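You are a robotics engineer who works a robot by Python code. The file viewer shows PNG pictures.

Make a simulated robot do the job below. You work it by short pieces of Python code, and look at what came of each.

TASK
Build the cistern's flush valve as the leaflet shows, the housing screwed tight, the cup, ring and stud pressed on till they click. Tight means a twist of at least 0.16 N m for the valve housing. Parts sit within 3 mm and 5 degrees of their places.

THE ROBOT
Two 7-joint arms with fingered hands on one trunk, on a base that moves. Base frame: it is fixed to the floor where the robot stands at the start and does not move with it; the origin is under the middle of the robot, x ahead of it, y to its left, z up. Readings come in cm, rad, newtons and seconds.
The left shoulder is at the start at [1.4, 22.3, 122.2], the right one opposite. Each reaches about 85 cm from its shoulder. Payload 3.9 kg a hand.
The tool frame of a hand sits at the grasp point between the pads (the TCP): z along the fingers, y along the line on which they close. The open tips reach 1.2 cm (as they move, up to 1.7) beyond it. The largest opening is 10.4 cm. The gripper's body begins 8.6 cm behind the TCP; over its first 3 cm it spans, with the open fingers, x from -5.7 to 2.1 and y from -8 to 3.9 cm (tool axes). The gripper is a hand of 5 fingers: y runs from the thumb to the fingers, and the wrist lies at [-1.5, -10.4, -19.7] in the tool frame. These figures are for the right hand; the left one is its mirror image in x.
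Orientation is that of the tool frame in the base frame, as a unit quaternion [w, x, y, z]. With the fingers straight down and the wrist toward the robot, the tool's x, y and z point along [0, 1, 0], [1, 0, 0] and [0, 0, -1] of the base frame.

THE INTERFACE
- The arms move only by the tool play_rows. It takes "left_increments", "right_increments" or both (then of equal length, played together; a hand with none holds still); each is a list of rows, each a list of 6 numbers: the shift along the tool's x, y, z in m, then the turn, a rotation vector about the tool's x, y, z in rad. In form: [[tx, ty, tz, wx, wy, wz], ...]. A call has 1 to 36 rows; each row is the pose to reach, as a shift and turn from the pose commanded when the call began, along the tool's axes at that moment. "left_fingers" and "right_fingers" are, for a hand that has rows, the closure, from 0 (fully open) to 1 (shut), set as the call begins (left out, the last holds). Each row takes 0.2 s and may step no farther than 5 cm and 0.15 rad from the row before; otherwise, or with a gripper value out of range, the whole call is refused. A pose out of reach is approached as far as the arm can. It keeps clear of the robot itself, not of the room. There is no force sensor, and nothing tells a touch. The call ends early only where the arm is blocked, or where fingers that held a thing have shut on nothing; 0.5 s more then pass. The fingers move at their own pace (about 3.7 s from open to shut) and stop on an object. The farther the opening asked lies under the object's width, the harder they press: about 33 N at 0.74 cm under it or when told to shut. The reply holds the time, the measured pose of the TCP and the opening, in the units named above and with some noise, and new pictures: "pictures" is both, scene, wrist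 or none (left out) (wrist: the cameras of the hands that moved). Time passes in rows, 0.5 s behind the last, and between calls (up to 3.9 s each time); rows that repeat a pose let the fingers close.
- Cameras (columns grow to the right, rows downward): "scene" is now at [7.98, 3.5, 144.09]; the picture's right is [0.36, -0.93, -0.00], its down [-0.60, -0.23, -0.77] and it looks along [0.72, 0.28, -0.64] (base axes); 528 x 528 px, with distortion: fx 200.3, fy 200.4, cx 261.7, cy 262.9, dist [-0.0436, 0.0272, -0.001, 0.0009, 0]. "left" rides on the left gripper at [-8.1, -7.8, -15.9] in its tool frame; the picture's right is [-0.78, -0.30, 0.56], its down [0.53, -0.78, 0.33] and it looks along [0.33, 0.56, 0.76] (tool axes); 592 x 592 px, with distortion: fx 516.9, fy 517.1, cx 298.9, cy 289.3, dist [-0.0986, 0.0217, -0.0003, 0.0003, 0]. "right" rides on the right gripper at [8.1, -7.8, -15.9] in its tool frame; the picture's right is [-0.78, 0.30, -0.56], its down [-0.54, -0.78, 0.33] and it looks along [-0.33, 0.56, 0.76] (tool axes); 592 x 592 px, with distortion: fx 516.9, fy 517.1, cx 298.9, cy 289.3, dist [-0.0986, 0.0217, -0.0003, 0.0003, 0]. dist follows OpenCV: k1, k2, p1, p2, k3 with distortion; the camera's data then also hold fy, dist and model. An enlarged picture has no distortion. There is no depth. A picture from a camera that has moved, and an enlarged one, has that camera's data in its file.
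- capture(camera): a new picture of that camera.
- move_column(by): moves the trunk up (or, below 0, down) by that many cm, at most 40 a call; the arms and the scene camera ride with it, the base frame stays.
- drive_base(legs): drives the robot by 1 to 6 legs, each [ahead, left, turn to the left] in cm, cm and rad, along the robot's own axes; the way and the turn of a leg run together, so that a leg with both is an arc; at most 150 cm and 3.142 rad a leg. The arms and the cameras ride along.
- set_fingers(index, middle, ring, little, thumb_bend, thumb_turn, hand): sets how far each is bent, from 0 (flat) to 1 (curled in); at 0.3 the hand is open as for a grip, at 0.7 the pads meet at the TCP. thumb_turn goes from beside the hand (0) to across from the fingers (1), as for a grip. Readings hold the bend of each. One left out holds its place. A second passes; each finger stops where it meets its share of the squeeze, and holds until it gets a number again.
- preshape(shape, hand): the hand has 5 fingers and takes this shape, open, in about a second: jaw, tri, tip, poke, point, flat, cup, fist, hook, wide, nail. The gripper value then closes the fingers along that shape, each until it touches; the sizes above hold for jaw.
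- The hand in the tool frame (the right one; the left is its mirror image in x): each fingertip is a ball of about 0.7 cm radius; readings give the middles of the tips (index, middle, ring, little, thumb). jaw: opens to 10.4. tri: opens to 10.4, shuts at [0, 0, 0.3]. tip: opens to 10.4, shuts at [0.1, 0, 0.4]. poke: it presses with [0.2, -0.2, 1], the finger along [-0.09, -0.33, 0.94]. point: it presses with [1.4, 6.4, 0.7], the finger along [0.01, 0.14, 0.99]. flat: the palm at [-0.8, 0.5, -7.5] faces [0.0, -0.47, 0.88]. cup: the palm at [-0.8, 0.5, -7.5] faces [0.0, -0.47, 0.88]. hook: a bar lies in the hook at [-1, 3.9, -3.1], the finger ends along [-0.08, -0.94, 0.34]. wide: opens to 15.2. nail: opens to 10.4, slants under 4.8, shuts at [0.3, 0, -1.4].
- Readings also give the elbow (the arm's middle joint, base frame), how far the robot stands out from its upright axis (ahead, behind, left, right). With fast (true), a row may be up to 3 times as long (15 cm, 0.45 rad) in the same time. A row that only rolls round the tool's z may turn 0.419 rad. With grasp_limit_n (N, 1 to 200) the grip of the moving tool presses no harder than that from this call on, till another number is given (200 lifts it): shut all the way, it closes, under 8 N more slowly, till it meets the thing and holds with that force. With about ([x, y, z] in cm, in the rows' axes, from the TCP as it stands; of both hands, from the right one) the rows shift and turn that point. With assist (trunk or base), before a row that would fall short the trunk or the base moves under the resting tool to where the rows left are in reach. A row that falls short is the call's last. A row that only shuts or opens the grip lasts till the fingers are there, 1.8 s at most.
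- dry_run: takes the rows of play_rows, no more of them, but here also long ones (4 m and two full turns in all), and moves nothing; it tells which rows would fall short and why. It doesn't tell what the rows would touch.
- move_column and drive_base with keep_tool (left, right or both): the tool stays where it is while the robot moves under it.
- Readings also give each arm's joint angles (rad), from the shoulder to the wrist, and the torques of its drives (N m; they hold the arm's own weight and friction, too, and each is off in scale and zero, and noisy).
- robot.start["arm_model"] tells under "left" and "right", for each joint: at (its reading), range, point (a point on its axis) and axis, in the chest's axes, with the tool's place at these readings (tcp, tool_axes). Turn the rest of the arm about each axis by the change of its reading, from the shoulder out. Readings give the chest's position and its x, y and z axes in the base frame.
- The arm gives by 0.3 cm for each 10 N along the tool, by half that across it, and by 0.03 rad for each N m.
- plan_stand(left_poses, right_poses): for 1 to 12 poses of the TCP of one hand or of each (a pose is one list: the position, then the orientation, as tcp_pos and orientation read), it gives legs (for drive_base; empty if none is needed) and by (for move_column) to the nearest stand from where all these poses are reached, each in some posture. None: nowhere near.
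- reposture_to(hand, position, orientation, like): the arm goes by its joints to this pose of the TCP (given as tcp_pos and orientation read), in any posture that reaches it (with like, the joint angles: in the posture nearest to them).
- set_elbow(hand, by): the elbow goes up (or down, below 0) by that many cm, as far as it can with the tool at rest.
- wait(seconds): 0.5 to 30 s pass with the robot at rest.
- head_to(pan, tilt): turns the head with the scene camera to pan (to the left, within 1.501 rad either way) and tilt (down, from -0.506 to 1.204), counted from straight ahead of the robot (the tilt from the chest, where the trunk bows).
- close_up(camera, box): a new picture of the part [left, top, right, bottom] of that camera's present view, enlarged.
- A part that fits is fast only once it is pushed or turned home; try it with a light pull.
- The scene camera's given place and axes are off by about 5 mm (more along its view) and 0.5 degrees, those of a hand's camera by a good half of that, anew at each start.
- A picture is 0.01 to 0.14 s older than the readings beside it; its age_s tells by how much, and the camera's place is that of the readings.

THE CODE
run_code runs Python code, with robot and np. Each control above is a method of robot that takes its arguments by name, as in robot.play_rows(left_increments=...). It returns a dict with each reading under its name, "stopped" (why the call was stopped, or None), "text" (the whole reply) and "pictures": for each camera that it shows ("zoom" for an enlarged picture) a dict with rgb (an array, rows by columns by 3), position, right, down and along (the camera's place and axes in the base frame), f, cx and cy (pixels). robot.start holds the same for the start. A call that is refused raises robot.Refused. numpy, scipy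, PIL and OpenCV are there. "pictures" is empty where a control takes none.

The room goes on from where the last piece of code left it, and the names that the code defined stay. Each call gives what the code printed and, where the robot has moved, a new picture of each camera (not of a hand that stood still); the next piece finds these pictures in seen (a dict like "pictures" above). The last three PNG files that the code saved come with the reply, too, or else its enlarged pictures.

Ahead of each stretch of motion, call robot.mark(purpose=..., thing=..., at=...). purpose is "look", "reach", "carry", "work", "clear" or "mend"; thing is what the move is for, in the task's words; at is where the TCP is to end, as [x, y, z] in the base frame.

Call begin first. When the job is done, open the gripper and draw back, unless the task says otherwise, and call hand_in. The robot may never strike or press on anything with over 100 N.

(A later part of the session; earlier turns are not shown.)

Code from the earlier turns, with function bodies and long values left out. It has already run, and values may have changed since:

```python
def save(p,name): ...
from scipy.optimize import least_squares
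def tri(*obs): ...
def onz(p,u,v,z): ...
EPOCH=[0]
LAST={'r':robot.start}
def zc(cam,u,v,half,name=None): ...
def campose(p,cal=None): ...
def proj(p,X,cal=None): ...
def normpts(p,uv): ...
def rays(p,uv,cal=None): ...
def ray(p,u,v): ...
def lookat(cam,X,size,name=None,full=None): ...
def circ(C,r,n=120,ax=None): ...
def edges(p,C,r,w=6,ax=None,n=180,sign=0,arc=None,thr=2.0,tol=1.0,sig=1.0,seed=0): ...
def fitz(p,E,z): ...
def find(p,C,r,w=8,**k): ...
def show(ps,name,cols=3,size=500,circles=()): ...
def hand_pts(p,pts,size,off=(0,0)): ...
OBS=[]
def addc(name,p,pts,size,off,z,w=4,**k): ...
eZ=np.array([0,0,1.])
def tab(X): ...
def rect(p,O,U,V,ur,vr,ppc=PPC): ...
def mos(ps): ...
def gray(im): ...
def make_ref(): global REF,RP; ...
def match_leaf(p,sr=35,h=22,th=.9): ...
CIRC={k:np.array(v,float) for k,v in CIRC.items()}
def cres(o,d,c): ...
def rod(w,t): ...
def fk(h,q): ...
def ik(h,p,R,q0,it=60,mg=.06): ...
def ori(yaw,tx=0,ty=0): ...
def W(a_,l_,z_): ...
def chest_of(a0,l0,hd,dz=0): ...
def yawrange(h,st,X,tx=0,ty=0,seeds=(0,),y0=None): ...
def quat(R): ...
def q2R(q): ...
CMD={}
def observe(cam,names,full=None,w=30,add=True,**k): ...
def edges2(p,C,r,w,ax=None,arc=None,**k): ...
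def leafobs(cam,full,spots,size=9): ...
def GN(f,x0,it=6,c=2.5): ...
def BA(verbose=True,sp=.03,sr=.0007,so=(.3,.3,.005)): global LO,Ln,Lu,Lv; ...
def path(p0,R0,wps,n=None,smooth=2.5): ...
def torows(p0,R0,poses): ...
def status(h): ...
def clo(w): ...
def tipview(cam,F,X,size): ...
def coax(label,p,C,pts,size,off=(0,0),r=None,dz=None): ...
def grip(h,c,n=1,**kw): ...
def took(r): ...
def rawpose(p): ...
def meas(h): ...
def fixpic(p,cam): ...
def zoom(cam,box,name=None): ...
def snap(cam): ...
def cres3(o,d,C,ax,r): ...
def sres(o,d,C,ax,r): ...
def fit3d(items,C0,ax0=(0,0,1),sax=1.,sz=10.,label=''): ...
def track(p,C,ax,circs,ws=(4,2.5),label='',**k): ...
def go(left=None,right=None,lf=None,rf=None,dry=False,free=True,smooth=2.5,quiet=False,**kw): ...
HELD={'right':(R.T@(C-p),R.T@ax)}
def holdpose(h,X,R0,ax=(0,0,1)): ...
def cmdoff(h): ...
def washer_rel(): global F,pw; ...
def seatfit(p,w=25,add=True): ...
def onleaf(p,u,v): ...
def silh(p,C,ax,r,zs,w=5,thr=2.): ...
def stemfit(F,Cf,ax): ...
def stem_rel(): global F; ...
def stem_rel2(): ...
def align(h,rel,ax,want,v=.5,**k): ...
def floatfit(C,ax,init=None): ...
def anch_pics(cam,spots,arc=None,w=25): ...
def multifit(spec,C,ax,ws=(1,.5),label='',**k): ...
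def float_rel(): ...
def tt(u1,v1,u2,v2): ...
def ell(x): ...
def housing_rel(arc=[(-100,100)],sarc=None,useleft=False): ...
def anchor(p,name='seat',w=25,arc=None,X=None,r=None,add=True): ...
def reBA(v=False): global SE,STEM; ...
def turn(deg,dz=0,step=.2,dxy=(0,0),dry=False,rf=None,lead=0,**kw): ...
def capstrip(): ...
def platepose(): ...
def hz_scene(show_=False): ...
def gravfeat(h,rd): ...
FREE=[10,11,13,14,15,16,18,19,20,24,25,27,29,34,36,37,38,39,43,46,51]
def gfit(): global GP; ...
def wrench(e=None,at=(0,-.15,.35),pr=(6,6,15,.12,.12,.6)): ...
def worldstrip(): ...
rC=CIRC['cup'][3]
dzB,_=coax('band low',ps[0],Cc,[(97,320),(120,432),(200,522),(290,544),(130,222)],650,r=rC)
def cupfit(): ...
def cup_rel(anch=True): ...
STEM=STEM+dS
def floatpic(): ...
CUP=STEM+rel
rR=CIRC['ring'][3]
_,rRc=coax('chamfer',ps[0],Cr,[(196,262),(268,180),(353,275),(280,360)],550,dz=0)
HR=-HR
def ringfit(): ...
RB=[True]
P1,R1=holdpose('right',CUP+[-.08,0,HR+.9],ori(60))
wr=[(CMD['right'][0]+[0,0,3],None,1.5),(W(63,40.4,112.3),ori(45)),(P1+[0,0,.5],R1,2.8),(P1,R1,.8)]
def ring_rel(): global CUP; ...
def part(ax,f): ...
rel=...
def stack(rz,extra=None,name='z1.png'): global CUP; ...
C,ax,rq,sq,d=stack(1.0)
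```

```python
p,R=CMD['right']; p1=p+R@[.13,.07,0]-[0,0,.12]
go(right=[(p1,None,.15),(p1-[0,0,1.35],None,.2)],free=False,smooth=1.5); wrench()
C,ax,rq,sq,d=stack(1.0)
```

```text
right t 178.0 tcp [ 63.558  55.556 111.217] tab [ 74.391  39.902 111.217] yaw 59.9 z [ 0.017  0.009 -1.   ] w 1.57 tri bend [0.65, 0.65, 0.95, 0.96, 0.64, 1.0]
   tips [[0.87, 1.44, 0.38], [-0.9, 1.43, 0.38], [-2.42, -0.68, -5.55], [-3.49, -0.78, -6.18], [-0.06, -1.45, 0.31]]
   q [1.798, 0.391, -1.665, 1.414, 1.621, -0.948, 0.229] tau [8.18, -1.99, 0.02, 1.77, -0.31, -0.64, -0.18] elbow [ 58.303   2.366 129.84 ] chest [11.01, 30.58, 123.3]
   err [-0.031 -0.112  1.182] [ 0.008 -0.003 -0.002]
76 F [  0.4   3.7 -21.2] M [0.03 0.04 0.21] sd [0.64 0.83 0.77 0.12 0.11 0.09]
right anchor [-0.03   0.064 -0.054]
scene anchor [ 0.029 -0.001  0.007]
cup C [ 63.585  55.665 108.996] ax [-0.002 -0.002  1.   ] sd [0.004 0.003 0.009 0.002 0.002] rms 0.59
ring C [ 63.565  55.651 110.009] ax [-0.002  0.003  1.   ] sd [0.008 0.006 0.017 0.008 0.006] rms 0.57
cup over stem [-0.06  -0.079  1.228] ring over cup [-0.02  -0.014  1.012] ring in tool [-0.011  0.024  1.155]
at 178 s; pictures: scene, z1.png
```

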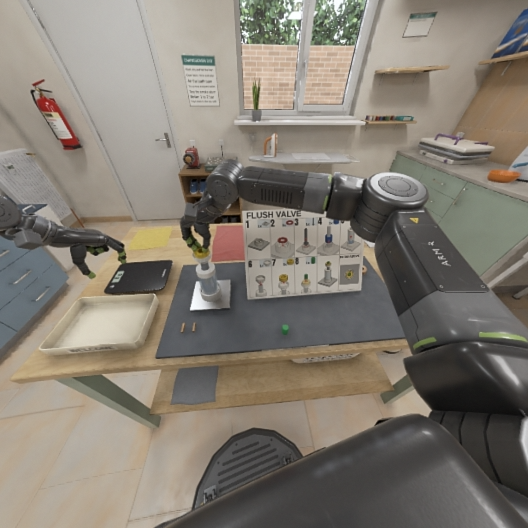

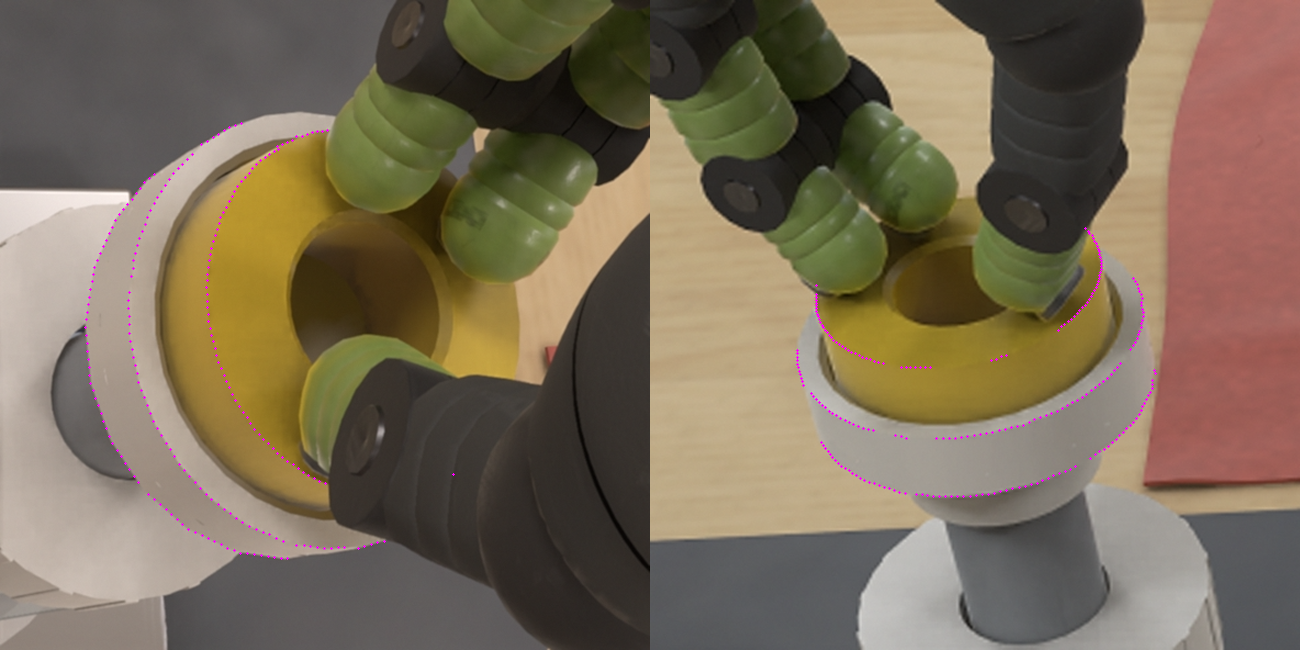

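```python
SU=CIRC['stud'][:3].copy(); rS=CIRC['stud'][3]; Ru=ori(25)
robot.mark(purpose='reach',thing='stud',at=(SU+[0,0,.15]).tolist())
wr=[(CMD['right'][0]+[0,0,3.6],None,1.3),(W(65,28,111),ori(40),3),(SU+[0,0,8],Ru,3.2),(SU+[0,0,3.2],Ru,2)]
go(right=wr,dry=True); go(right=wr[:1],quiet=True)
C,ax,rq,sq,d=stack(1.0); RING=C
go(right=wr[1:],rf=clo(3.6)); FREE.append(EPOCH[0])
F=snap('right'); ps=observe('right',['stud'],F,w=60); Cu_,_=fitz(ps[0],OBS[-1][2],SU[2])
qs=lookat('right',SU-[0,0,1.4],2.4); show(ps+[qs],'z2.png',2,600)
```

```text
19 rows: every row is in reach
right fingertips at the last pose, as now bent (base frame): [[54.0, 30.8, 94.8], [55.1, 29.4, 94.8], [54.5, 26.9, 100.7], [55.1, 25.9, 101.3], [52.3, 28.4, 94.9]]
   err [ 0.013  0.107 -0.074] [ 0.005 -0.001 -0.002]
right anchor [-0.007 -0.026 -0.081]
scene anchor [ 0.013 -0.015  0.022]
cup C [ 63.597  55.618 109.034] ax [-0.003 -0.001  1.   ] sd [0.004 0.003 0.009 0.002 0.002] rms 0.48
ring C [ 63.589  55.613 110.038] ax [0.005 0.003 1.   ] sd [0.006 0.004 0.017 0.008 0.005] rms 0.44
cup over stem [-0.048 -0.126  1.265] ring over cup [-0.008 -0.004  1.003] ring in tool [ 0.011 -0.165  3.441]
right t 184.3 tcp [53.517 29.219 95.309] tab [58.703 16.484 95.309] yaw 25.3 z [-0.002 -0.003 -1.   ] w 3.69 tri bend [0.56, 0.56, 0.95, 0.96, 0.55, 1.0]
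   tips [[0.76, 2.52, 0.38], [-0.84, 2.5, 0.43], [-2.42, -0.68, -5.55], [-3.49, -0.78, -6.18], [-0.07, -2.62, 0.21]]
   q [1.63, 1.117, -1.995, 2.443, 0.635, -1.103, 1.37] tau [11.5, -0.73, 6.16, 3.39, -0.98, 0.14, 0.02] elbow [ 48.104 -18.561 123.55 ] chest [11.24, 30.47, 123.33]
   err [ 0.015 -0.075  0.028] [-0.003  0.002  0.006]
stud right d [0.006 0.062] r 0.850/0.848 135
at 184 s; pictures: scene, right, z1.png, z2.png
```

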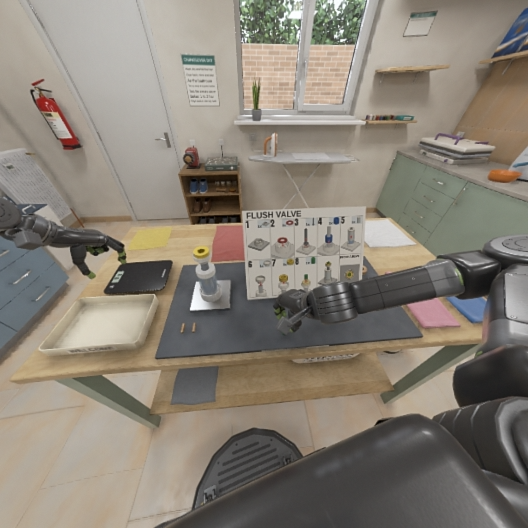

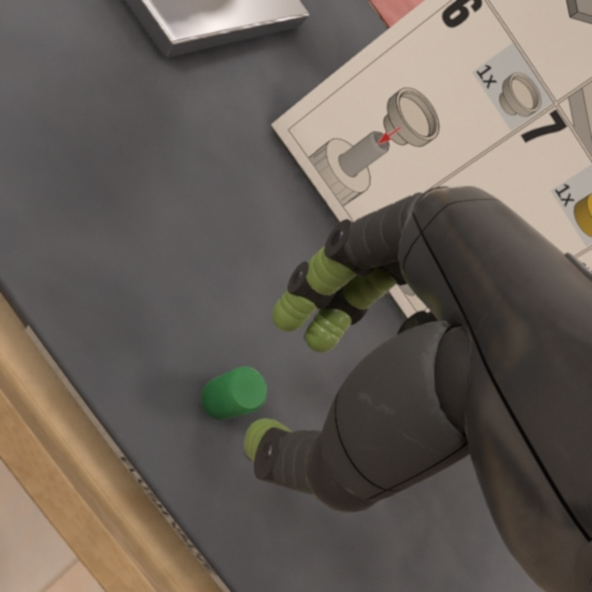

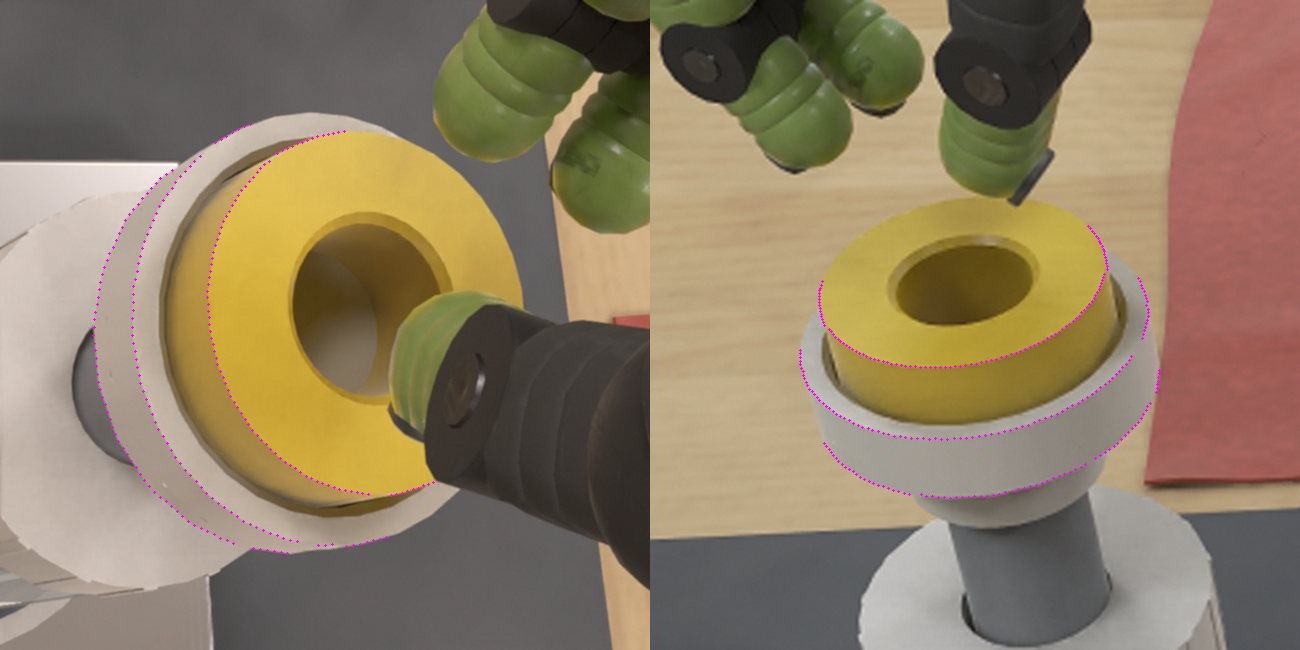

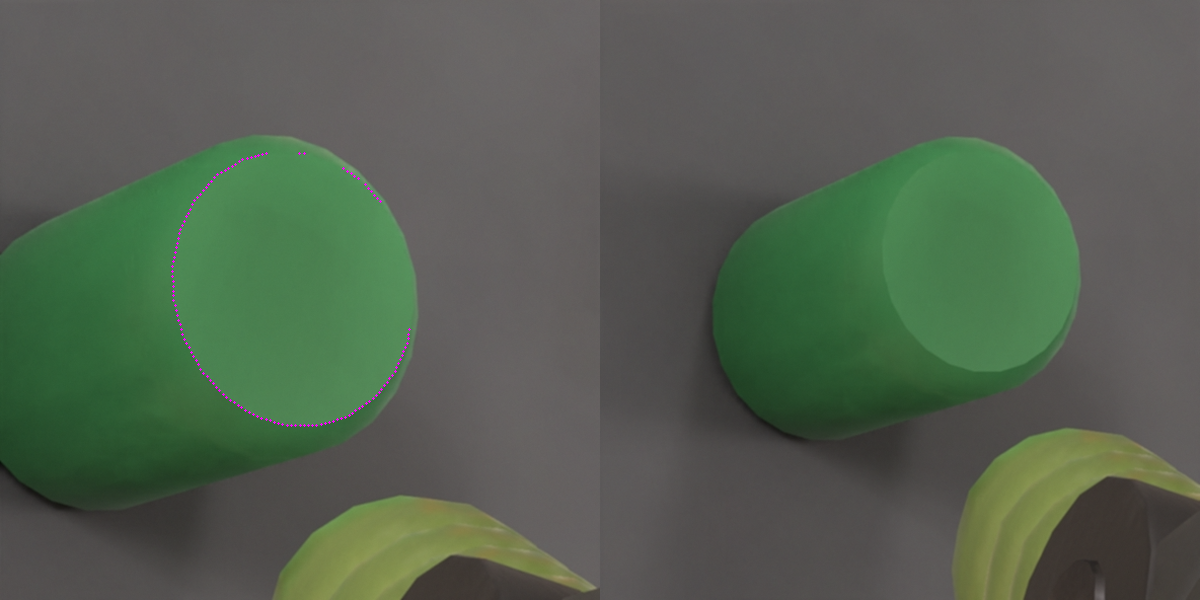

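```python
o,dd=rays(qs,silh(qs,Cu_,eZ,1.,np.linspace(-2.5,-.5,10),12)); rSs=float(sres(o,dd,Cu_,eZ,0).mean()); print('r',rSs)
dzS,_=coax('bottom',qs,Cu_,[(713,310),(722,370),(755,415),(810,438),(728,248)],600,(600,0),r=rSs)
def studfit(bottom=True):
    p,R=meas('right'); C=p+R@HELD['right'][0]; ax=R@HELD['right'][1]; q=lookat('right',C-1.2*ax,2.6)
    E=edges2(q,C,rS,25,ax=ax,thr=.6); C,ax=fit3d([(q,E,rS,0)],C,ax,sax=.01,sz=.05)
    C,ax=multifit([(q,rS,0,5,[(-120,120)],.6),(q,rSs,np.linspace(-2.6,-1.6,8),14,None,2)]+([(q,rSs,dzS,14,[(-75,75)],1.5)] if bottom else []),C,ax,ws=(1,.5,.3),label='stud'); HELD['right']=(R.T@(C-p),R.T@ax); print(HELD['right']); return q
tgt=Cu_+cmdoff('right')+[0,0,.14]-[.04,.01,0]-CMD['right'][1]@[0,.03,0]; print(tgt-SU)
go(right=[(tgt+[0,0,1.8],None,1.2),(tgt,None,.8)],rf=clo(2.7)); FREE.append(EPOCH[0])
HELD['right']=(np.array([0,.03,.1]),np.array([0,0,-1.]))
q=studfit(); show([q],'z1.png',1,650)
```

```text
r 1.0027089628604688
bottom dz -2.79 r 1.003 rms 0.011 z 89.29
[-0.069  0.09   0.119]
right t 185.8 tcp [53.416 29.396 92.072] tab [58.645 16.679 92.072] yaw 25.3 z [-0.001 -0.003 -1.   ] w 2.89 tri bend [0.6, 0.6, 0.95, 0.96, 0.59, 1.0]
   tips [[0.9, 2.04, 0.36], [-0.91, 2.1, 0.27], [-2.42, -0.68, -5.55], [-3.74, -0.77, -6.2], [-0.01, -2.09, 0.3]]
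   q [1.559, 1.08, -2.047, 2.402, 0.51, -1.072, 1.435] tau [11.02, -0.49, 5.95, 3.57, -1.11, 0.15, 0.14] elbow [ 48.69  -17.844 122.14 ] chest [11.24, 30.48, 123.35]
   err [-0.017  0.012 -0.128] [-0.003  0.001  0.004]
stud C [53.499 29.344 92.029] ax [-0.006  0.001  1.   ] sd [0.029 0.005 0.045 0.003 0.002] rms 0.33
(array([-0.092,  0.033,  0.043]), array([ 0.003, -0.007, -1.   ]))
at 186 s; pictures: scene, right, z1.png
```

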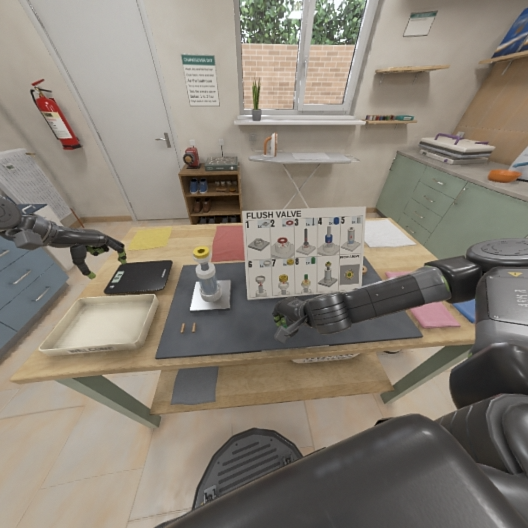

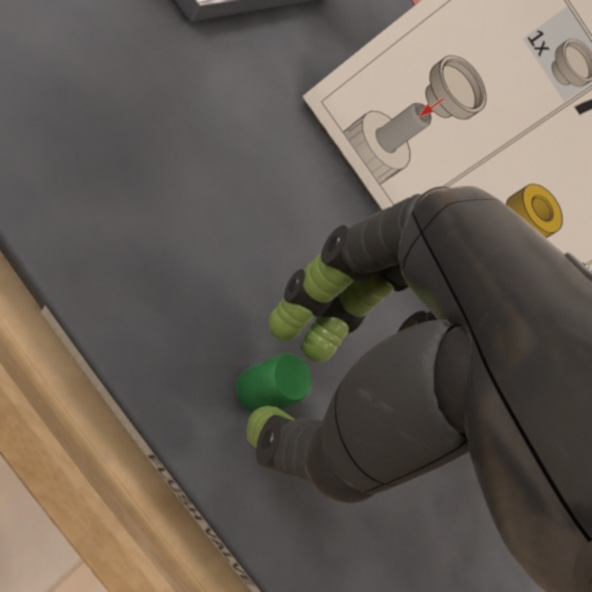

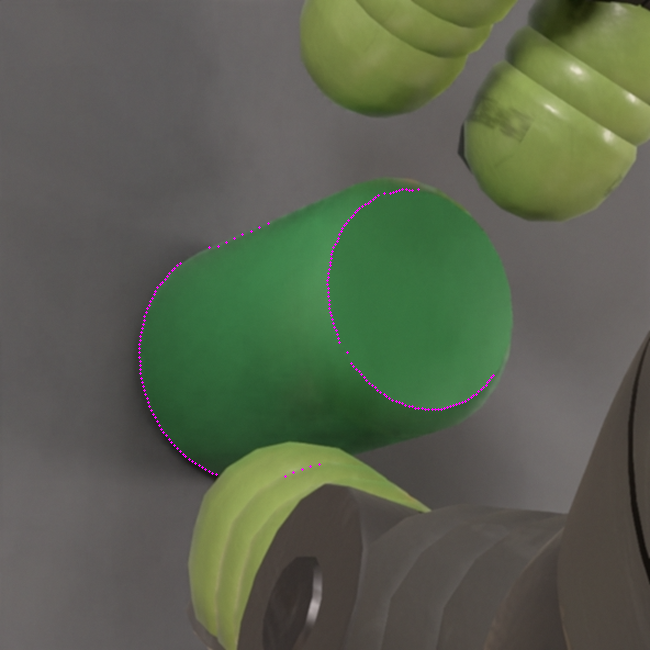

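```python
p,R=CMD['right']
go(right=[(p+R@[-.07,0,-.05],None,.1)],rf=1,smooth=1,quiet=True,free=False,grasp_limit_n=14); status('right')
q=studfit(); show([q],'z1.png',1,650)
```

```text
err [-0.015 -0.043 -0.057] [-0.003 -0.     0.004]
right t 187.7 tcp [53.456 29.289 92.161] tab [58.66  16.566 92.161] yaw 25.3 z [-0.    -0.004 -1.   ] w 1.36 tri bend [0.67, 0.66, 1.0, 1.0, 0.64, 1.0]
   tips [[0.83, 1.2, 0.37], [-0.85, 1.34, 0.4], [-2.46, -0.72, -6.13], [-3.55, -0.72, -6.74], [0.15, -1.54, 0.24]]
   q [1.56, 1.084, -2.047, 2.403, 0.51, -1.072, 1.433] tau [11.17, 0.1, 5.68, 3.38, -1.04, 0.18, 0.09] elbow [ 48.647 -18.029 122.34 ] chest [11.24, 30.47, 123.35]
stud C [53.556 29.258 92.158] ax [0.02  0.002 1.   ] sd [0.029 0.004 0.045 0.003 0.002] rms 0.52
(array([-0.086,  0.059,  0.003]), array([-0.014,  0.014, -1.   ]))
at 188 s; pictures: scene, right, z1.png
```

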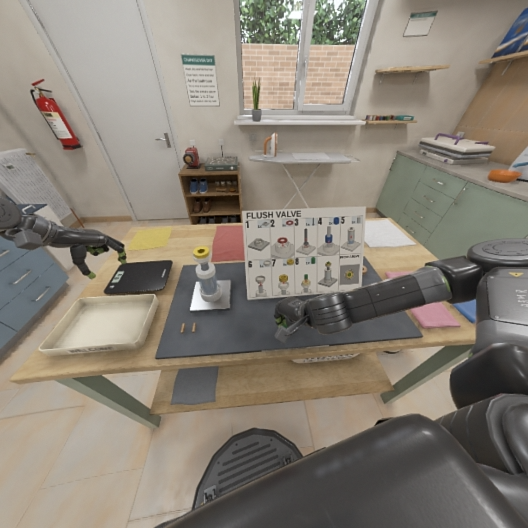

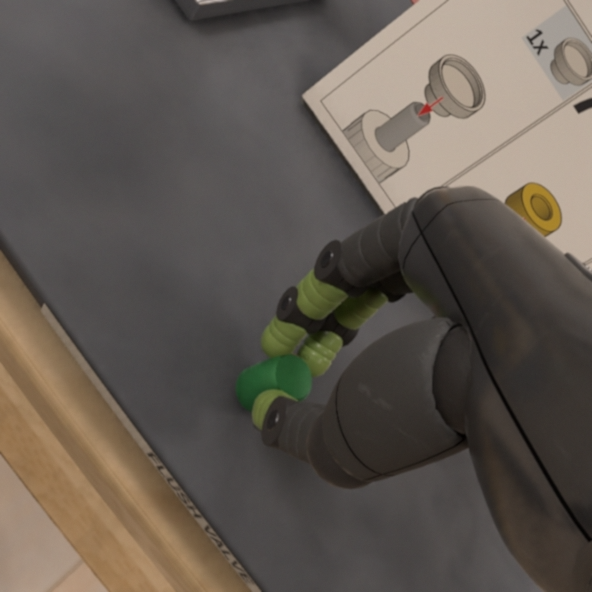

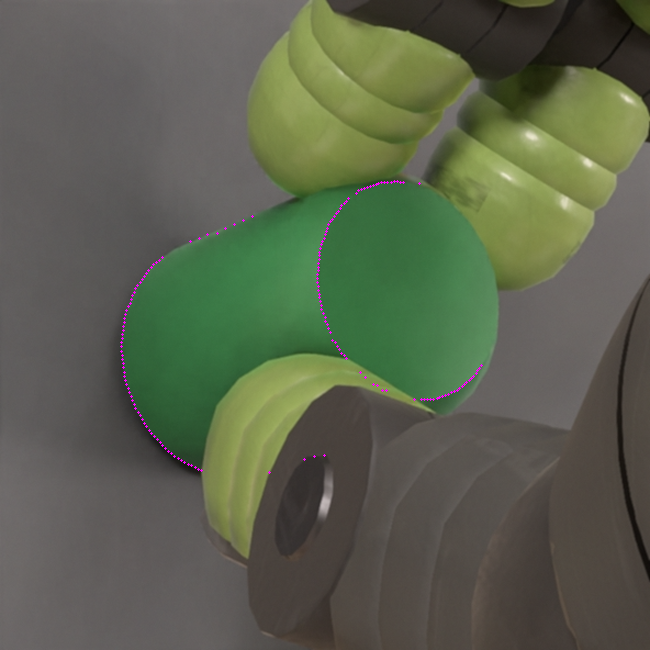

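```python
HS=2.92
robot.mark(purpose='carry',thing='stud',at=(RING+[0,0,1.1]).tolist())
P1,R1=holdpose('right',RING+[0,0,HS+.9],ori(60))
wr=[(CMD['right'][0]+[0,0,3],None,1.5),(W(66,28,113.5),ori(50)),(P1+[0,0,.8],R1,2.8),(P1,R1,.8)]
go(right=wr); FREE.append(EPOCH[0])
def stud_rel(bottom=True):
    global RING
    p,R=meas('right'); C=p+R@HELD['right'][0]; ax=R@HELD['right'][1]
    (ra,rq),d=anch_pics('right',[(RING+[0,0,1],3.6)],arc=[(-80,80)],w=30); (sa,sq),_=anch_pics('scene',[(RING+[0,0,.8],3.6)],arc=[(-90,90)],w=10); C=C+d
    Cu,au=multifit([(rq,rC,-1.0,9,[(-85,85)],1.),(rq,rC,dzB-1,9,[(-70,70)],1.5),(sq,rC,-1.,7,[(-100,100)],1.),(sq,rC,dzB-1,7,[(-80,80)],1.5)],RING,eZ,ws=(1,.5,.3),sax=.004)
    Cr,ar=multifit([(rq,rR,0,5,[(-90,90)],1.),(sq,rR,0,5,[(-110,110)],1.5)],Cu,eZ,ws=(1,.5,.3),sax=.004,label='ring'); RING=Cr; print('ring vs cup',Cr-Cu,'over stem',Cr-STEM)
    spec=[(rq,rS,0,10,[(-130,-10),(90,130)],.6),(sq,rS,0,7,[(-180,30)],.8)]
    if bottom: spec+=[(rq,rSs,dzS,14,[(-80,60)],2),(sq,rSs,np.linspace(-2.7,-1.9,8),9,None,3),(sq,rSs,dzS,9,[(-80,-50),(50,80)],3),(sq,rS,-HS,9,[(-30,30)],3)]
    C,ax=multifit(spec,C,ax if bottom else eZ,ws=(1,.5,.3),label='stud',sax=1 if bottom else .005); HELD['right']=(R.T@(C-d-p),R.T@ax)
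    print('top rel',C-Cr,'foot rel',C-HS*ax-Cr,HELD['right']); show([rq,sq],'z1.png',2,650); return C-Cr,ax
rel,ax=stud_rel()
```

```text
right t 192.4 tcp [ 63.696  55.348 113.866] tab [ 74.479  39.667 113.866] yaw 59.6 z [ 0.019  0.014 -1.   ] w 1.31 tri bend [0.67, 0.66, 1.0, 1.0, 0.64, 1.0]
   tips [[0.78, 1.09, 0.44], [-0.85, 1.34, 0.4], [-2.49, -0.43, -6.53], [-3.68, -0.46, -7.02], [0.0, -1.37, 0.28]]
   q [1.871, 0.396, -1.688, 1.414, 1.688, -0.958, 0.218] tau [19.42, 0.72, 8.07, -0.34, -0.45, 0.78, 0.04] elbow [ 57.507   1.584 131.66 ] chest [11.51, 30.57, 123.15]
   err [ 0.207 -0.235  0.007] [ 0.005 -0.002 -0.007]
right anchor [-0.013  0.057 -0.009]
scene anchor [ 0.022 -0.004  0.017]
ring C [ 63.62   55.635 110.017] ax [ 0.    -0.001  1.   ] sd [0.006 0.004 0.012 0.004 0.003] rms 0.48
ring vs cup [-0.005  0.     0.014] over stem [-0.025 -0.109  2.248]
stud C [ 63.749  55.396 113.945] ax [ 0.012 -0.01   1.   ] sd [0.007 0.005 0.007 0.002 0.002] rms 0.73
top rel [ 0.129 -0.239  3.929] foot rel [ 0.094 -0.21   1.009] (array([-0.067,  0.014, -0.088]), array([-0.028,  0.013, -1.   ]))
at 192 s; pictures: scene, right, z1.png
```

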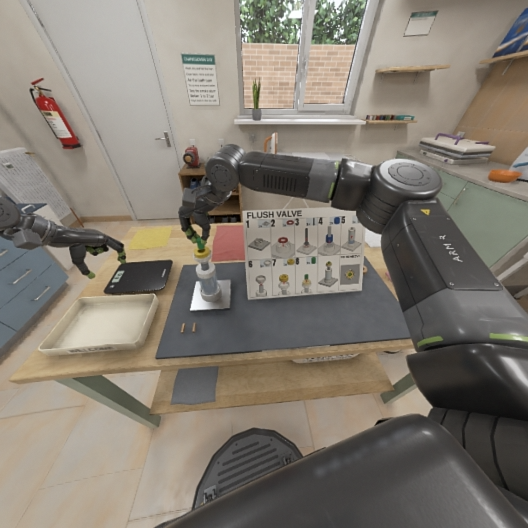

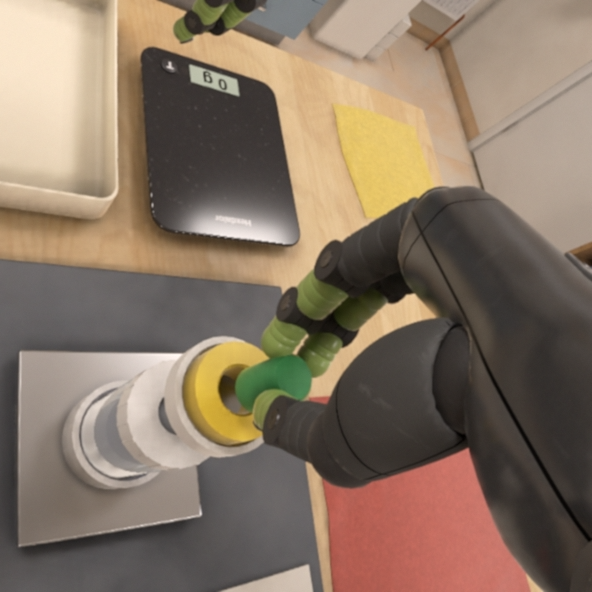

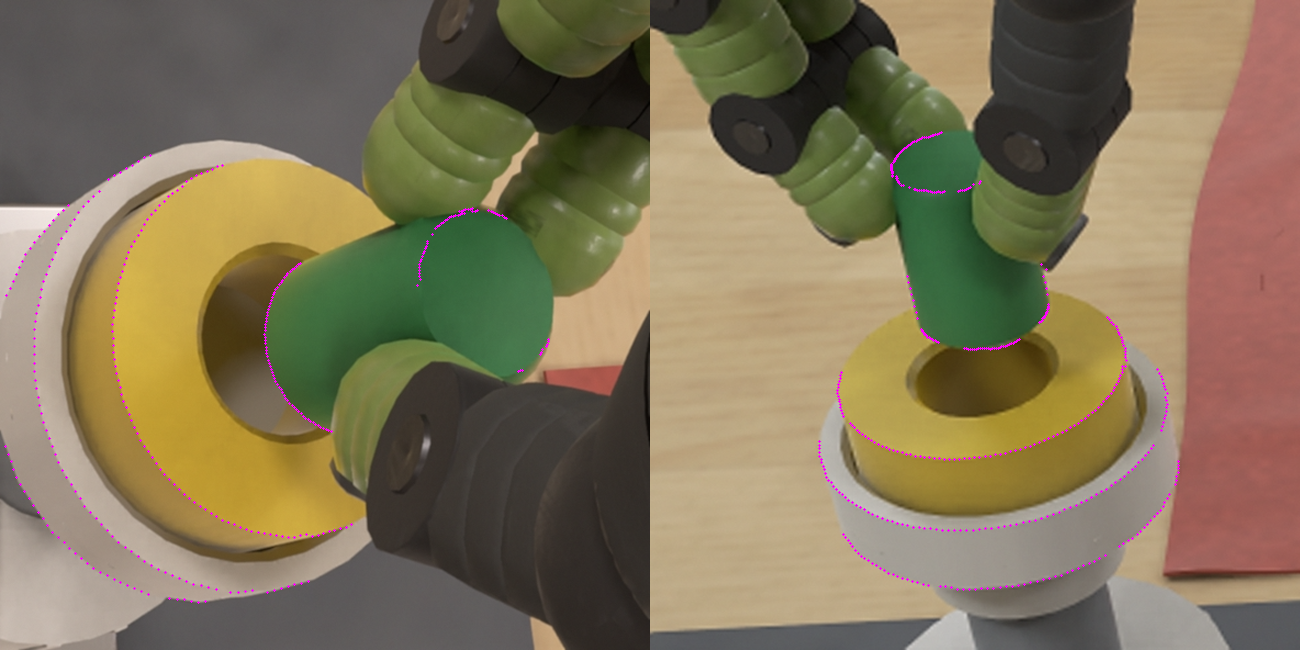

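```python
go(right=[align('right',rel,part(ax,.5),[0.02,-.03,HS+.15],.3)],free=False,smooth=1.5,quiet=True); FREE.append(EPOCH[0])
rel,ax=stud_rel(); gfit()
if np.linalg.norm((rel-HS*ax)[:2])<.17:
    robot.mark(purpose='work',thing='stud',at=(RING+[0,0,1.0]).tolist())
    go(right=[align('right',rel,eZ,[0,0,HS+.03],.1),align('right',rel,eZ,[0,0,HS-1.8],.22)],free=False,smooth=1.5); wrench()
    rel,ax=stud_rel(False)
```

```text
err [ 0.022 -0.1    0.095] [ 0.001  0.005 -0.001]
right anchor [ 0.017  0.079 -0.078]
scene anchor [ 0.019 -0.007  0.012]
ring C [ 63.615  55.633 110.018] ax [0.    0.001 1.   ] sd [0.006 0.004 0.012 0.004 0.003] rms 0.50
ring vs cup [-0.007 -0.002  0.015] over stem [-0.03  -0.111  2.249]
stud C [ 63.547  55.677 113.141] ax [-0.006 -0.006  1.   ] sd [0.007 0.005 0.007 0.002 0.002] rms 0.81
top rel [-0.068  0.044  3.123] foot rel [-0.05   0.062  0.203] (array([-0.084, -0.009, -0.121]), array([-0.012,  0.004, -1.   ]))
resid [0.322 0.407 0.276 0.265 0.067 0.069 0.055]
right t 196.3 tcp [ 63.39   55.695 111.309] tab [ 74.259  40.074 111.309] yaw 59.9 z [ 0.02   0.007 -1.   ] w 1.37 tri bend [0.67, 0.66, 1.0, 1.0, 0.64, 1.0]
   tips [[0.78, 1.09, 0.44], [-0.96, 1.2, 0.25], [-2.49, -0.43, -6.53], [-3.68, -0.46, -7.02], [0.0, -1.37, 0.28]]
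   q [1.829, 0.393, -1.705, 1.433, 1.641, -0.925, 0.239] tau [17.95, 0.18, 7.05, 0.57, -0.54, 0.57, 0.11] elbow [ 58.016   2.144 130.56 ] chest [11.49, 30.56, 123.15]
   err [-0.11   0.006  0.311] [ 0.002  0.004 -0.   ]
83 F [-0.1  0.3 -2.5] M [ 0.01 -0.01 -0.07] sd [0.65 0.83 0.78 0.12 0.11 0.09]
right anchor [ 0.024 -0.087 -0.13 ]
scene anchor [ 0.026 -0.009  0.014]
ring C [ 63.572  55.588 110.017] ax [-0.     0.001  1.   ] sd [0.007 0.005 0.013 0.004 0.003] rms 0.44
ring vs cup [-0.006 -0.01   0.012] over stem [-0.073 -0.156  2.248]
stud C [ 63.52   55.601 111.245] ax [0.001 0.002 1.   ] sd [0.011 0.008 0.014 0.004 0.004] rms 0.53
top rel [-0.052  0.013  1.228] foot rel [-0.056  0.008 -1.692] (array([-0.104,  0.025, -0.063]), array([-0.018,  0.015, -1.   ]))
at 196 s; pictures: scene, right, z1.png
```

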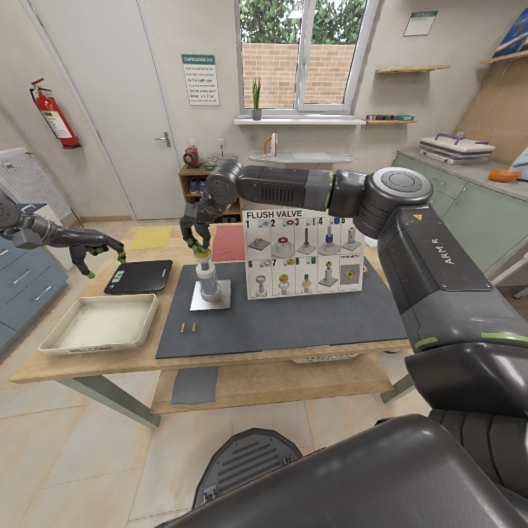

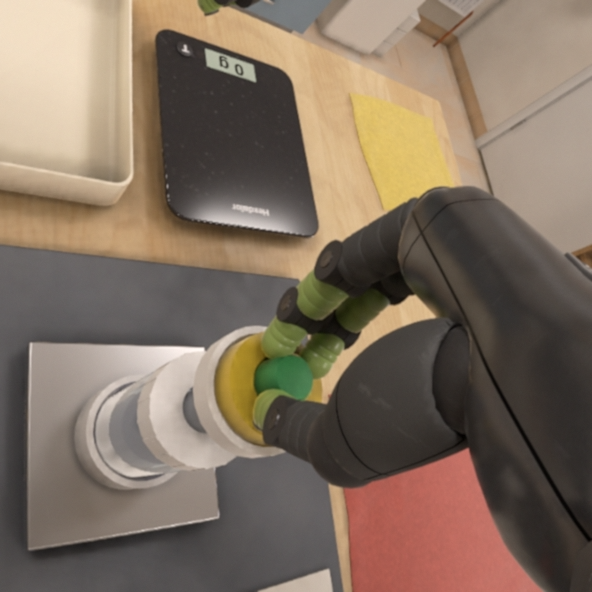

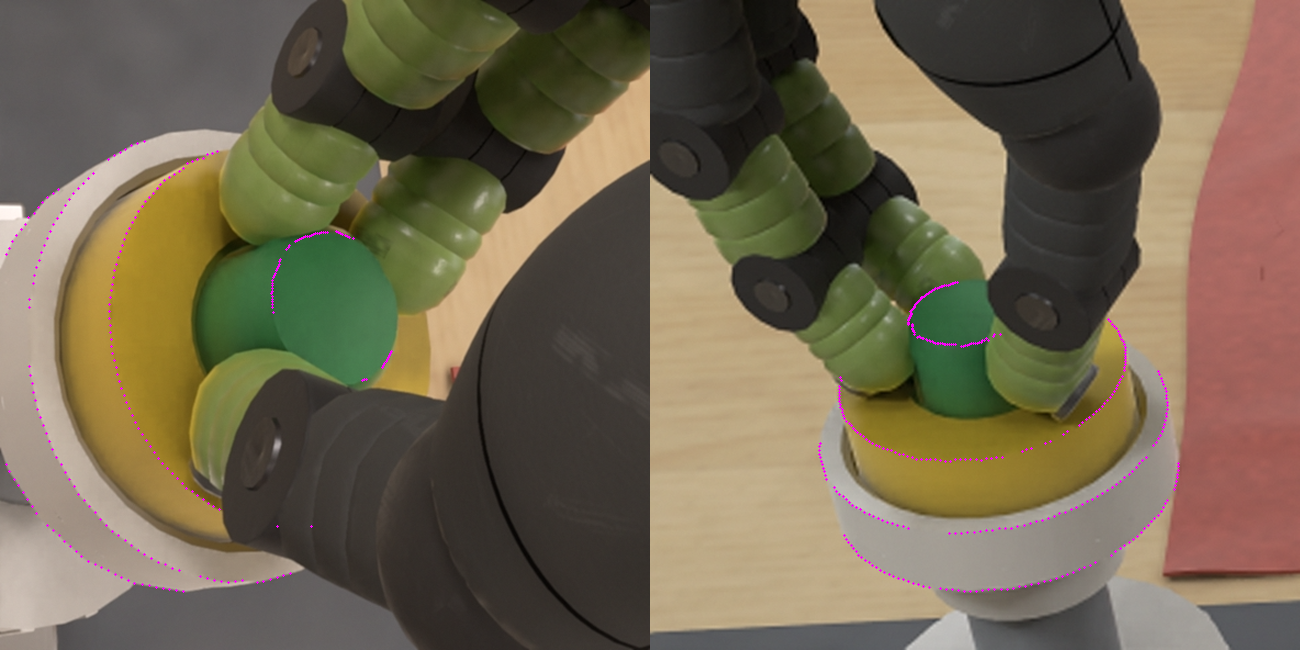

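```python
go(right=[(CMD['right'][0]+[0,0,.27],None,.1)],rf=clo(2.7),free=False,smooth=1,quiet=True,grasp_limit_n=200); status('right')
p,R=CMD['right']; ty=LAST['r']['right_fingertips'][4][1]; yh=R[:,1]*[1,1,0]
go(right=[(p+[0,0,1.55],None,.7),(p+[0,0,1.55]+yh*(-ty+.2),None,.8)],free=False,smooth=1); FREE.append(EPOCH[0])
def stud_top(h0):
    global RING
    (ra,rq),d=anch_pics('right',[(RING+[0,0,.6],3.6)],arc=[(-80,80)],w=30); (sa,sq),_=anch_pics('scene',[(RING+[0,0,.6],3.6)],arc=[(-90,90)],w=10)
    Cu,au=multifit([(rq,rC,-1.0,9,[(-85,30)],1.),(rq,rC,dzB-1,9,[(-70,30)],1.5),(sq,rC,-1.,7,[(-100,100)],1.),(sq,rC,dzB-1,7,[(-80,80)],1.5)],RING,eZ,ws=(1,.5,.3),sax=.002,sz=.03)
    Cr,ar=multifit([(rq,rR,0,5,[(-130,20)],1.),(sq,rR,0,5,[(-130,110)],1.5)],Cu,eZ,ws=(1,.5,.3),sax=.002,sz=.03); RING=Cr; print('ring vs home',Cr-Cu,'over stem',Cr-STEM)
    out=[]
    for q,w in((sq,8),(rq,12)):
        E=edges(q,Cr+[0,0,h0],rS,w,thr=.8)
        if len(E)<10: continue
        q.setdefault('ov',[]).append(E); o,dd=rays(q,E); t=np.cross(eZ,Cr-o); t/=np.linalg.norm(t)
        s=least_squares(lambda x:cres3(o,dd,Cr+[0,0,x[0]]+x[1]*t,eZ,rS)/.01,[h0,0],loss='soft_l1'); out.append(np.round(s.x,3))
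    p,R=meas('right'); print('stud top over ring (scene, hand)',out,'in tool',R.T@(Cr+[0,0,out[0][0]]-d-p)); show([rq,sq],'z1.png',2,650); return R.T@(Cr+[0,0,out[0][0]]-d-p),sq
ct,sqA=stud_top(1.2)
```

```text
err [-0.013 -0.079  0.027] [0.    0.005 0.   ]
right t 198.4 tcp [ 63.487  55.609 111.295] tab [ 74.334  39.969 111.295] yaw 60.0 z [ 0.019  0.006 -1.   ] w 2.87 tri bend [0.59, 0.6, 0.95, 0.96, 0.58, 1.0]
   tips [[0.87, 2.12, 0.43], [-0.91, 2.0, 0.4], [-2.55, -0.7, -5.46], [-3.65, -0.84, -6.21], [-0.06, -2.13, 0.32]]
   q [1.829, 0.391, -1.702, 1.429, 1.644, -0.929, 0.236] tau [19.85, 0.12, 8.17, 0.22, -0.55, 0.78, 0.13] elbow [ 58.016   2.144 130.56 ] chest [11.51, 30.57, 123.15]
right t 200.1 tcp [ 64.193  57.866 112.963] tab [ 75.527  42.01  112.963] yaw 60.0 z [ 0.019  0.005 -1.   ] w 2.88 tri bend [0.59, 0.6, 0.95, 0.96, 0.58, 1.0]
   tips [[0.82, 2.04, 0.47], [-0.91, 2.0, 0.4], [-2.55, -0.7, -5.46], [-3.65, -0.84, -6.21], [-0.06, -2.13, 0.32]]
   q [1.84, 0.312, -1.688, 1.306, 1.693, -0.955, 0.18] tau [20.02, 0.13, 7.92, 0.05, -0.52, 0.79, 0.08] elbow [ 58.155   4.667 131.28 ] chest [11.5, 30.6, 123.2]
   err [ 0.007 -0.049  0.145] [-0.     0.004  0.   ]
right anchor [-0.011  0.032 -0.135]
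scene anchor [ 0.012 -0.013  0.024]
ring vs home [-0.009 -0.008  0.015] over stem [-0.053 -0.117  2.258]
stud top over ring (scene, hand) [array([ 1.216, -0.032]), array([ 1.19 , -0.016])] in tool [-0.078 -2.361  1.564]
at 200 s; pictures: scene, right, z1.png
```

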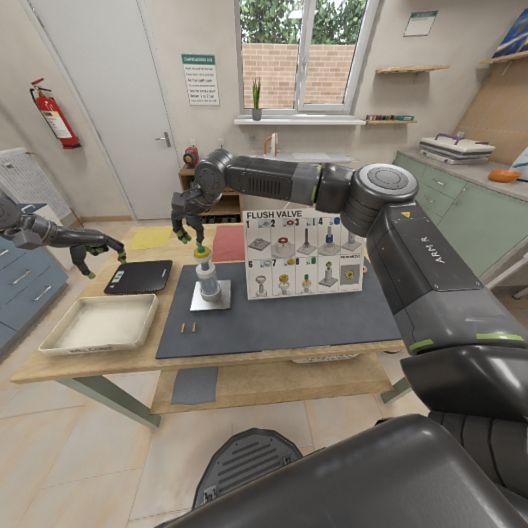

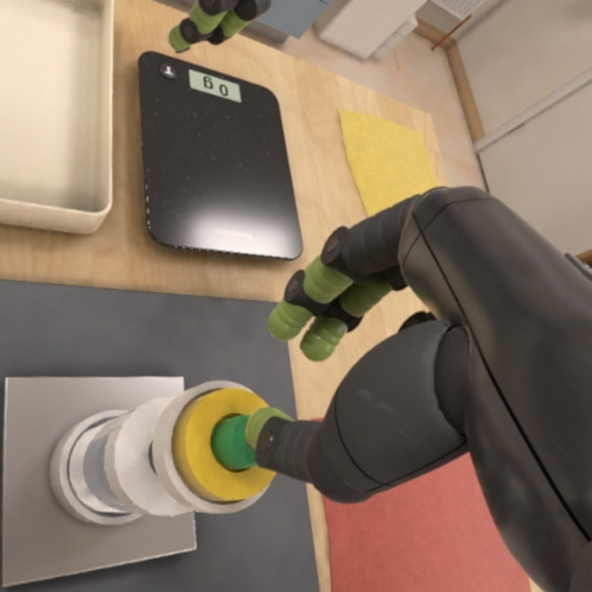

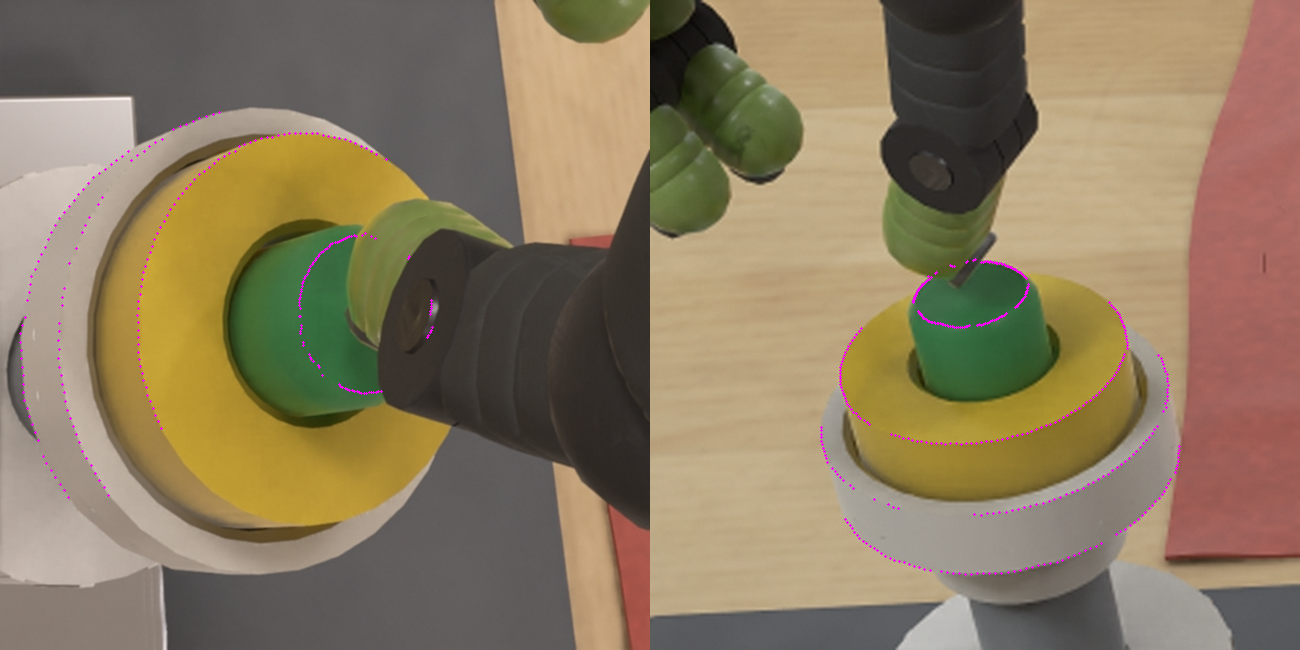

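```python
go(right=[(CMD['right'][0]-[0,0,1.45],None,.2)],free=False,smooth=1.5); wrench()
ct,sqB=stud_top(1.12)
```

```text
right t 202.4 tcp [ 64.119  57.919 112.393] tab [ 75.467  42.078 112.393] yaw 59.9 z [ 0.017  0.006 -1.   ] w 2.8 tri bend [0.59, 0.6, 0.95, 0.96, 0.59, 1.0]
   tips [[0.82, 2.04, 0.47], [-0.91, 2.0, 0.4], [-2.55, -0.7, -5.46], [-3.65, -0.84, -6.21], [-0.01, -2.07, 0.29]]
   q [1.824, 0.311, -1.688, 1.302, 1.682, -0.948, 0.18] tau [11.79, -1.3, 2.23, 0.8, -0.67, -0.28, -0.1] elbow [ 58.265   4.611 130.83 ] chest [11.14, 30.55, 123.37]
   err [-0.067  0.004  1.025] [ 0.001  0.006 -0.001]
86 F [  1.4   2.5 -15. ] M [-0.01 -0.    0.06] sd [0.64 0.82 0.76 0.12 0.11 0.09]
right anchor [ 0.042 -0.025 -0.15 ]
scene anchor [ 0.011 -0.016  0.016]
ring vs home [-0.009 -0.008  0.019] over stem [-0.017 -0.085  2.241]
stud top over ring (scene, hand) [array([1.109, 0.012]), array([1.097, 0.015])] in tool [-0.134 -2.305  1.102]
at 202 s; pictures: scene, right, z1.png
```

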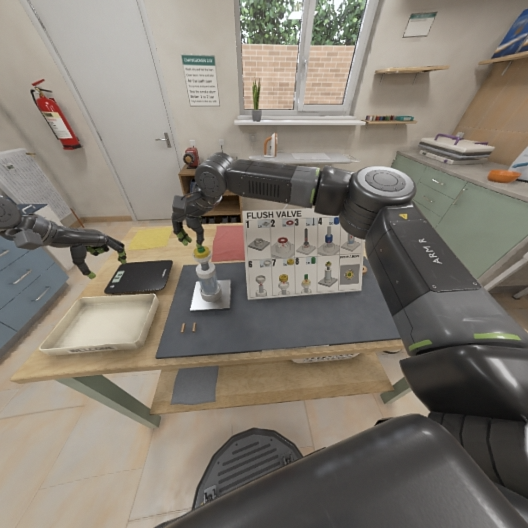

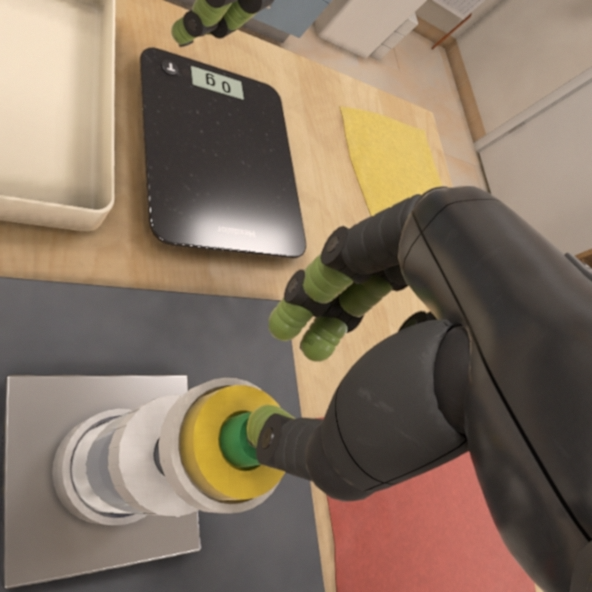

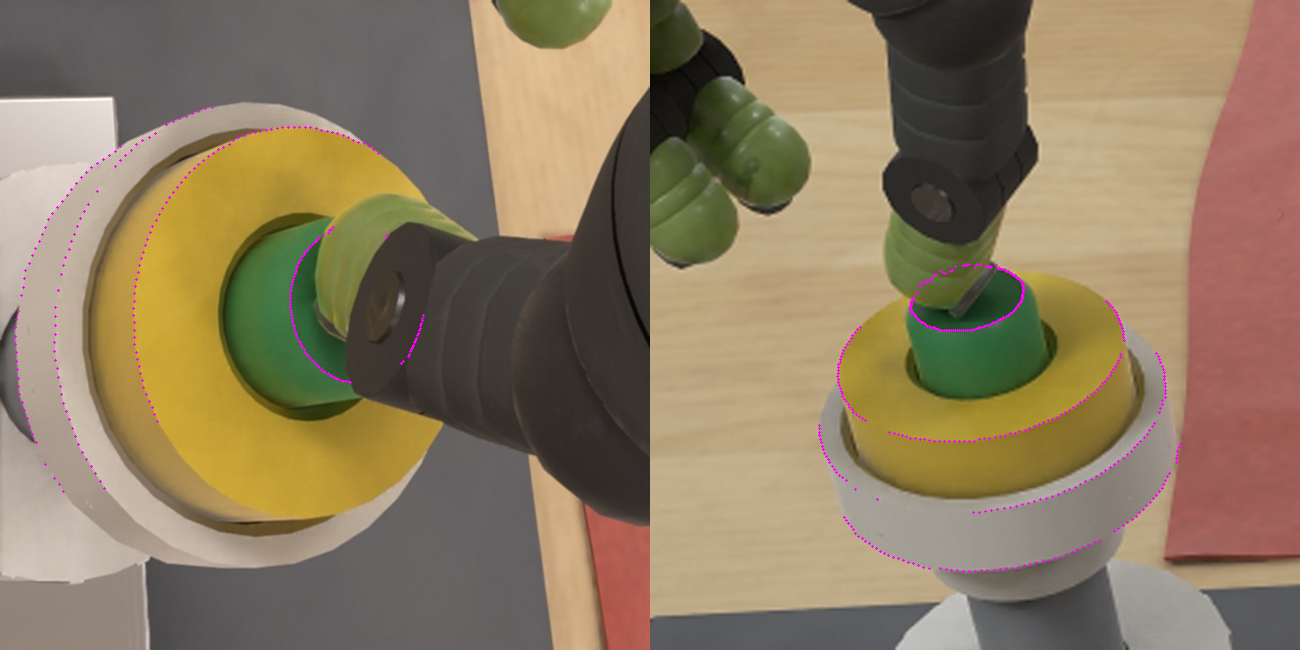

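```python
p,R=CMD['right']; p1=p+[0,0,1.45]; p2=p1+(R@[-.06,-2.36,0])*[1,1,0]
go(right=[(p1,None,.7),(p2,None,.8),(p2-[0,0,1.53],None,.6)],free=False,smooth=1,quiet=True)
ct,sqC=stud_top(1.1); wrench(); R0_=RING.copy(); A_=floatpic()
if abs(ct[0])<.25 and abs(ct[1])<.25 and -.05<ct[2]<.2:
    grip('right',1,grasp_limit_n=10)
    go(right=[(CMD['right'][0]+[0,0,.45],None,.15)],free=False,smooth=1,quiet=True); wrench()
    RING=RING+[0,0,.35]; ct,sqD=stud_top(1.1); B_=floatpic(); show([A_[0],B_[0],sqC,sqD],'z2.png',2,500)
```

```text
err [-0.006 -0.125  0.072] [0.002 0.005 0.002]
right anchor [ 0.001  0.039 -0.109]
scene anchor [ 0.015 -0.02   0.021]
ring vs home [ 0.007 -0.003  0.001] over stem [-0.011 -0.114  2.232]
stud top over ring (scene, hand) [array([1.11 , 0.014]), array([1.089, 0.005])] in tool [-0.063  0.095  0.143]
87 F [-0.2 -0.4  0.3] M [-0.02  0.01  0.  ] sd [0.65 0.83 0.78 0.12 0.11 0.09]
right t 206.2 tcp [ 63.508  55.489 111.391] tab [ 74.327  39.847 111.391] yaw 60.1 z [ 0.018  0.007 -1.   ] w 1.06 tri bend [0.65, 0.64, 0.98, 1.0, 0.66, 1.0]
   tips [[0.85, 1.27, 0.39], [-0.86, 1.4, 0.4], [-2.61, -0.68, -6.03], [-3.55, -0.72, -6.65], [-0.01, -1.36, 0.35]]
   q [1.838, 0.393, -1.716, 1.431, 1.655, -0.92, 0.234] tau [19.9, 0.6, 7.56, 0.12, -0.62, 0.78, 0.05] elbow [ 57.702   1.939 130.79 ] chest [11.3, 30.63, 123.32]
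   err [-0.013 -0.068 -0.014] [0.002 0.003 0.003]
89 F [-0.8 -1.   1.3] M [0.01 0.01 0.07] sd [0.65 0.83 0.78 0.12 0.11 0.09]
right anchor [ 0.038  0.01  -0.06 ]
scene anchor [ 0.02  -0.019  0.019]
ring vs home [-0.006 -0.006  0.024] over stem [ 0.05  -0.058  2.626]
stud top over ring (scene, hand) [array([1.093, 0.012]), array([1.09 , 0.014])] in tool [-0.084  0.131  0.18 ]
at 208 s; pictures: scene, right, z1.png, z2.png
```

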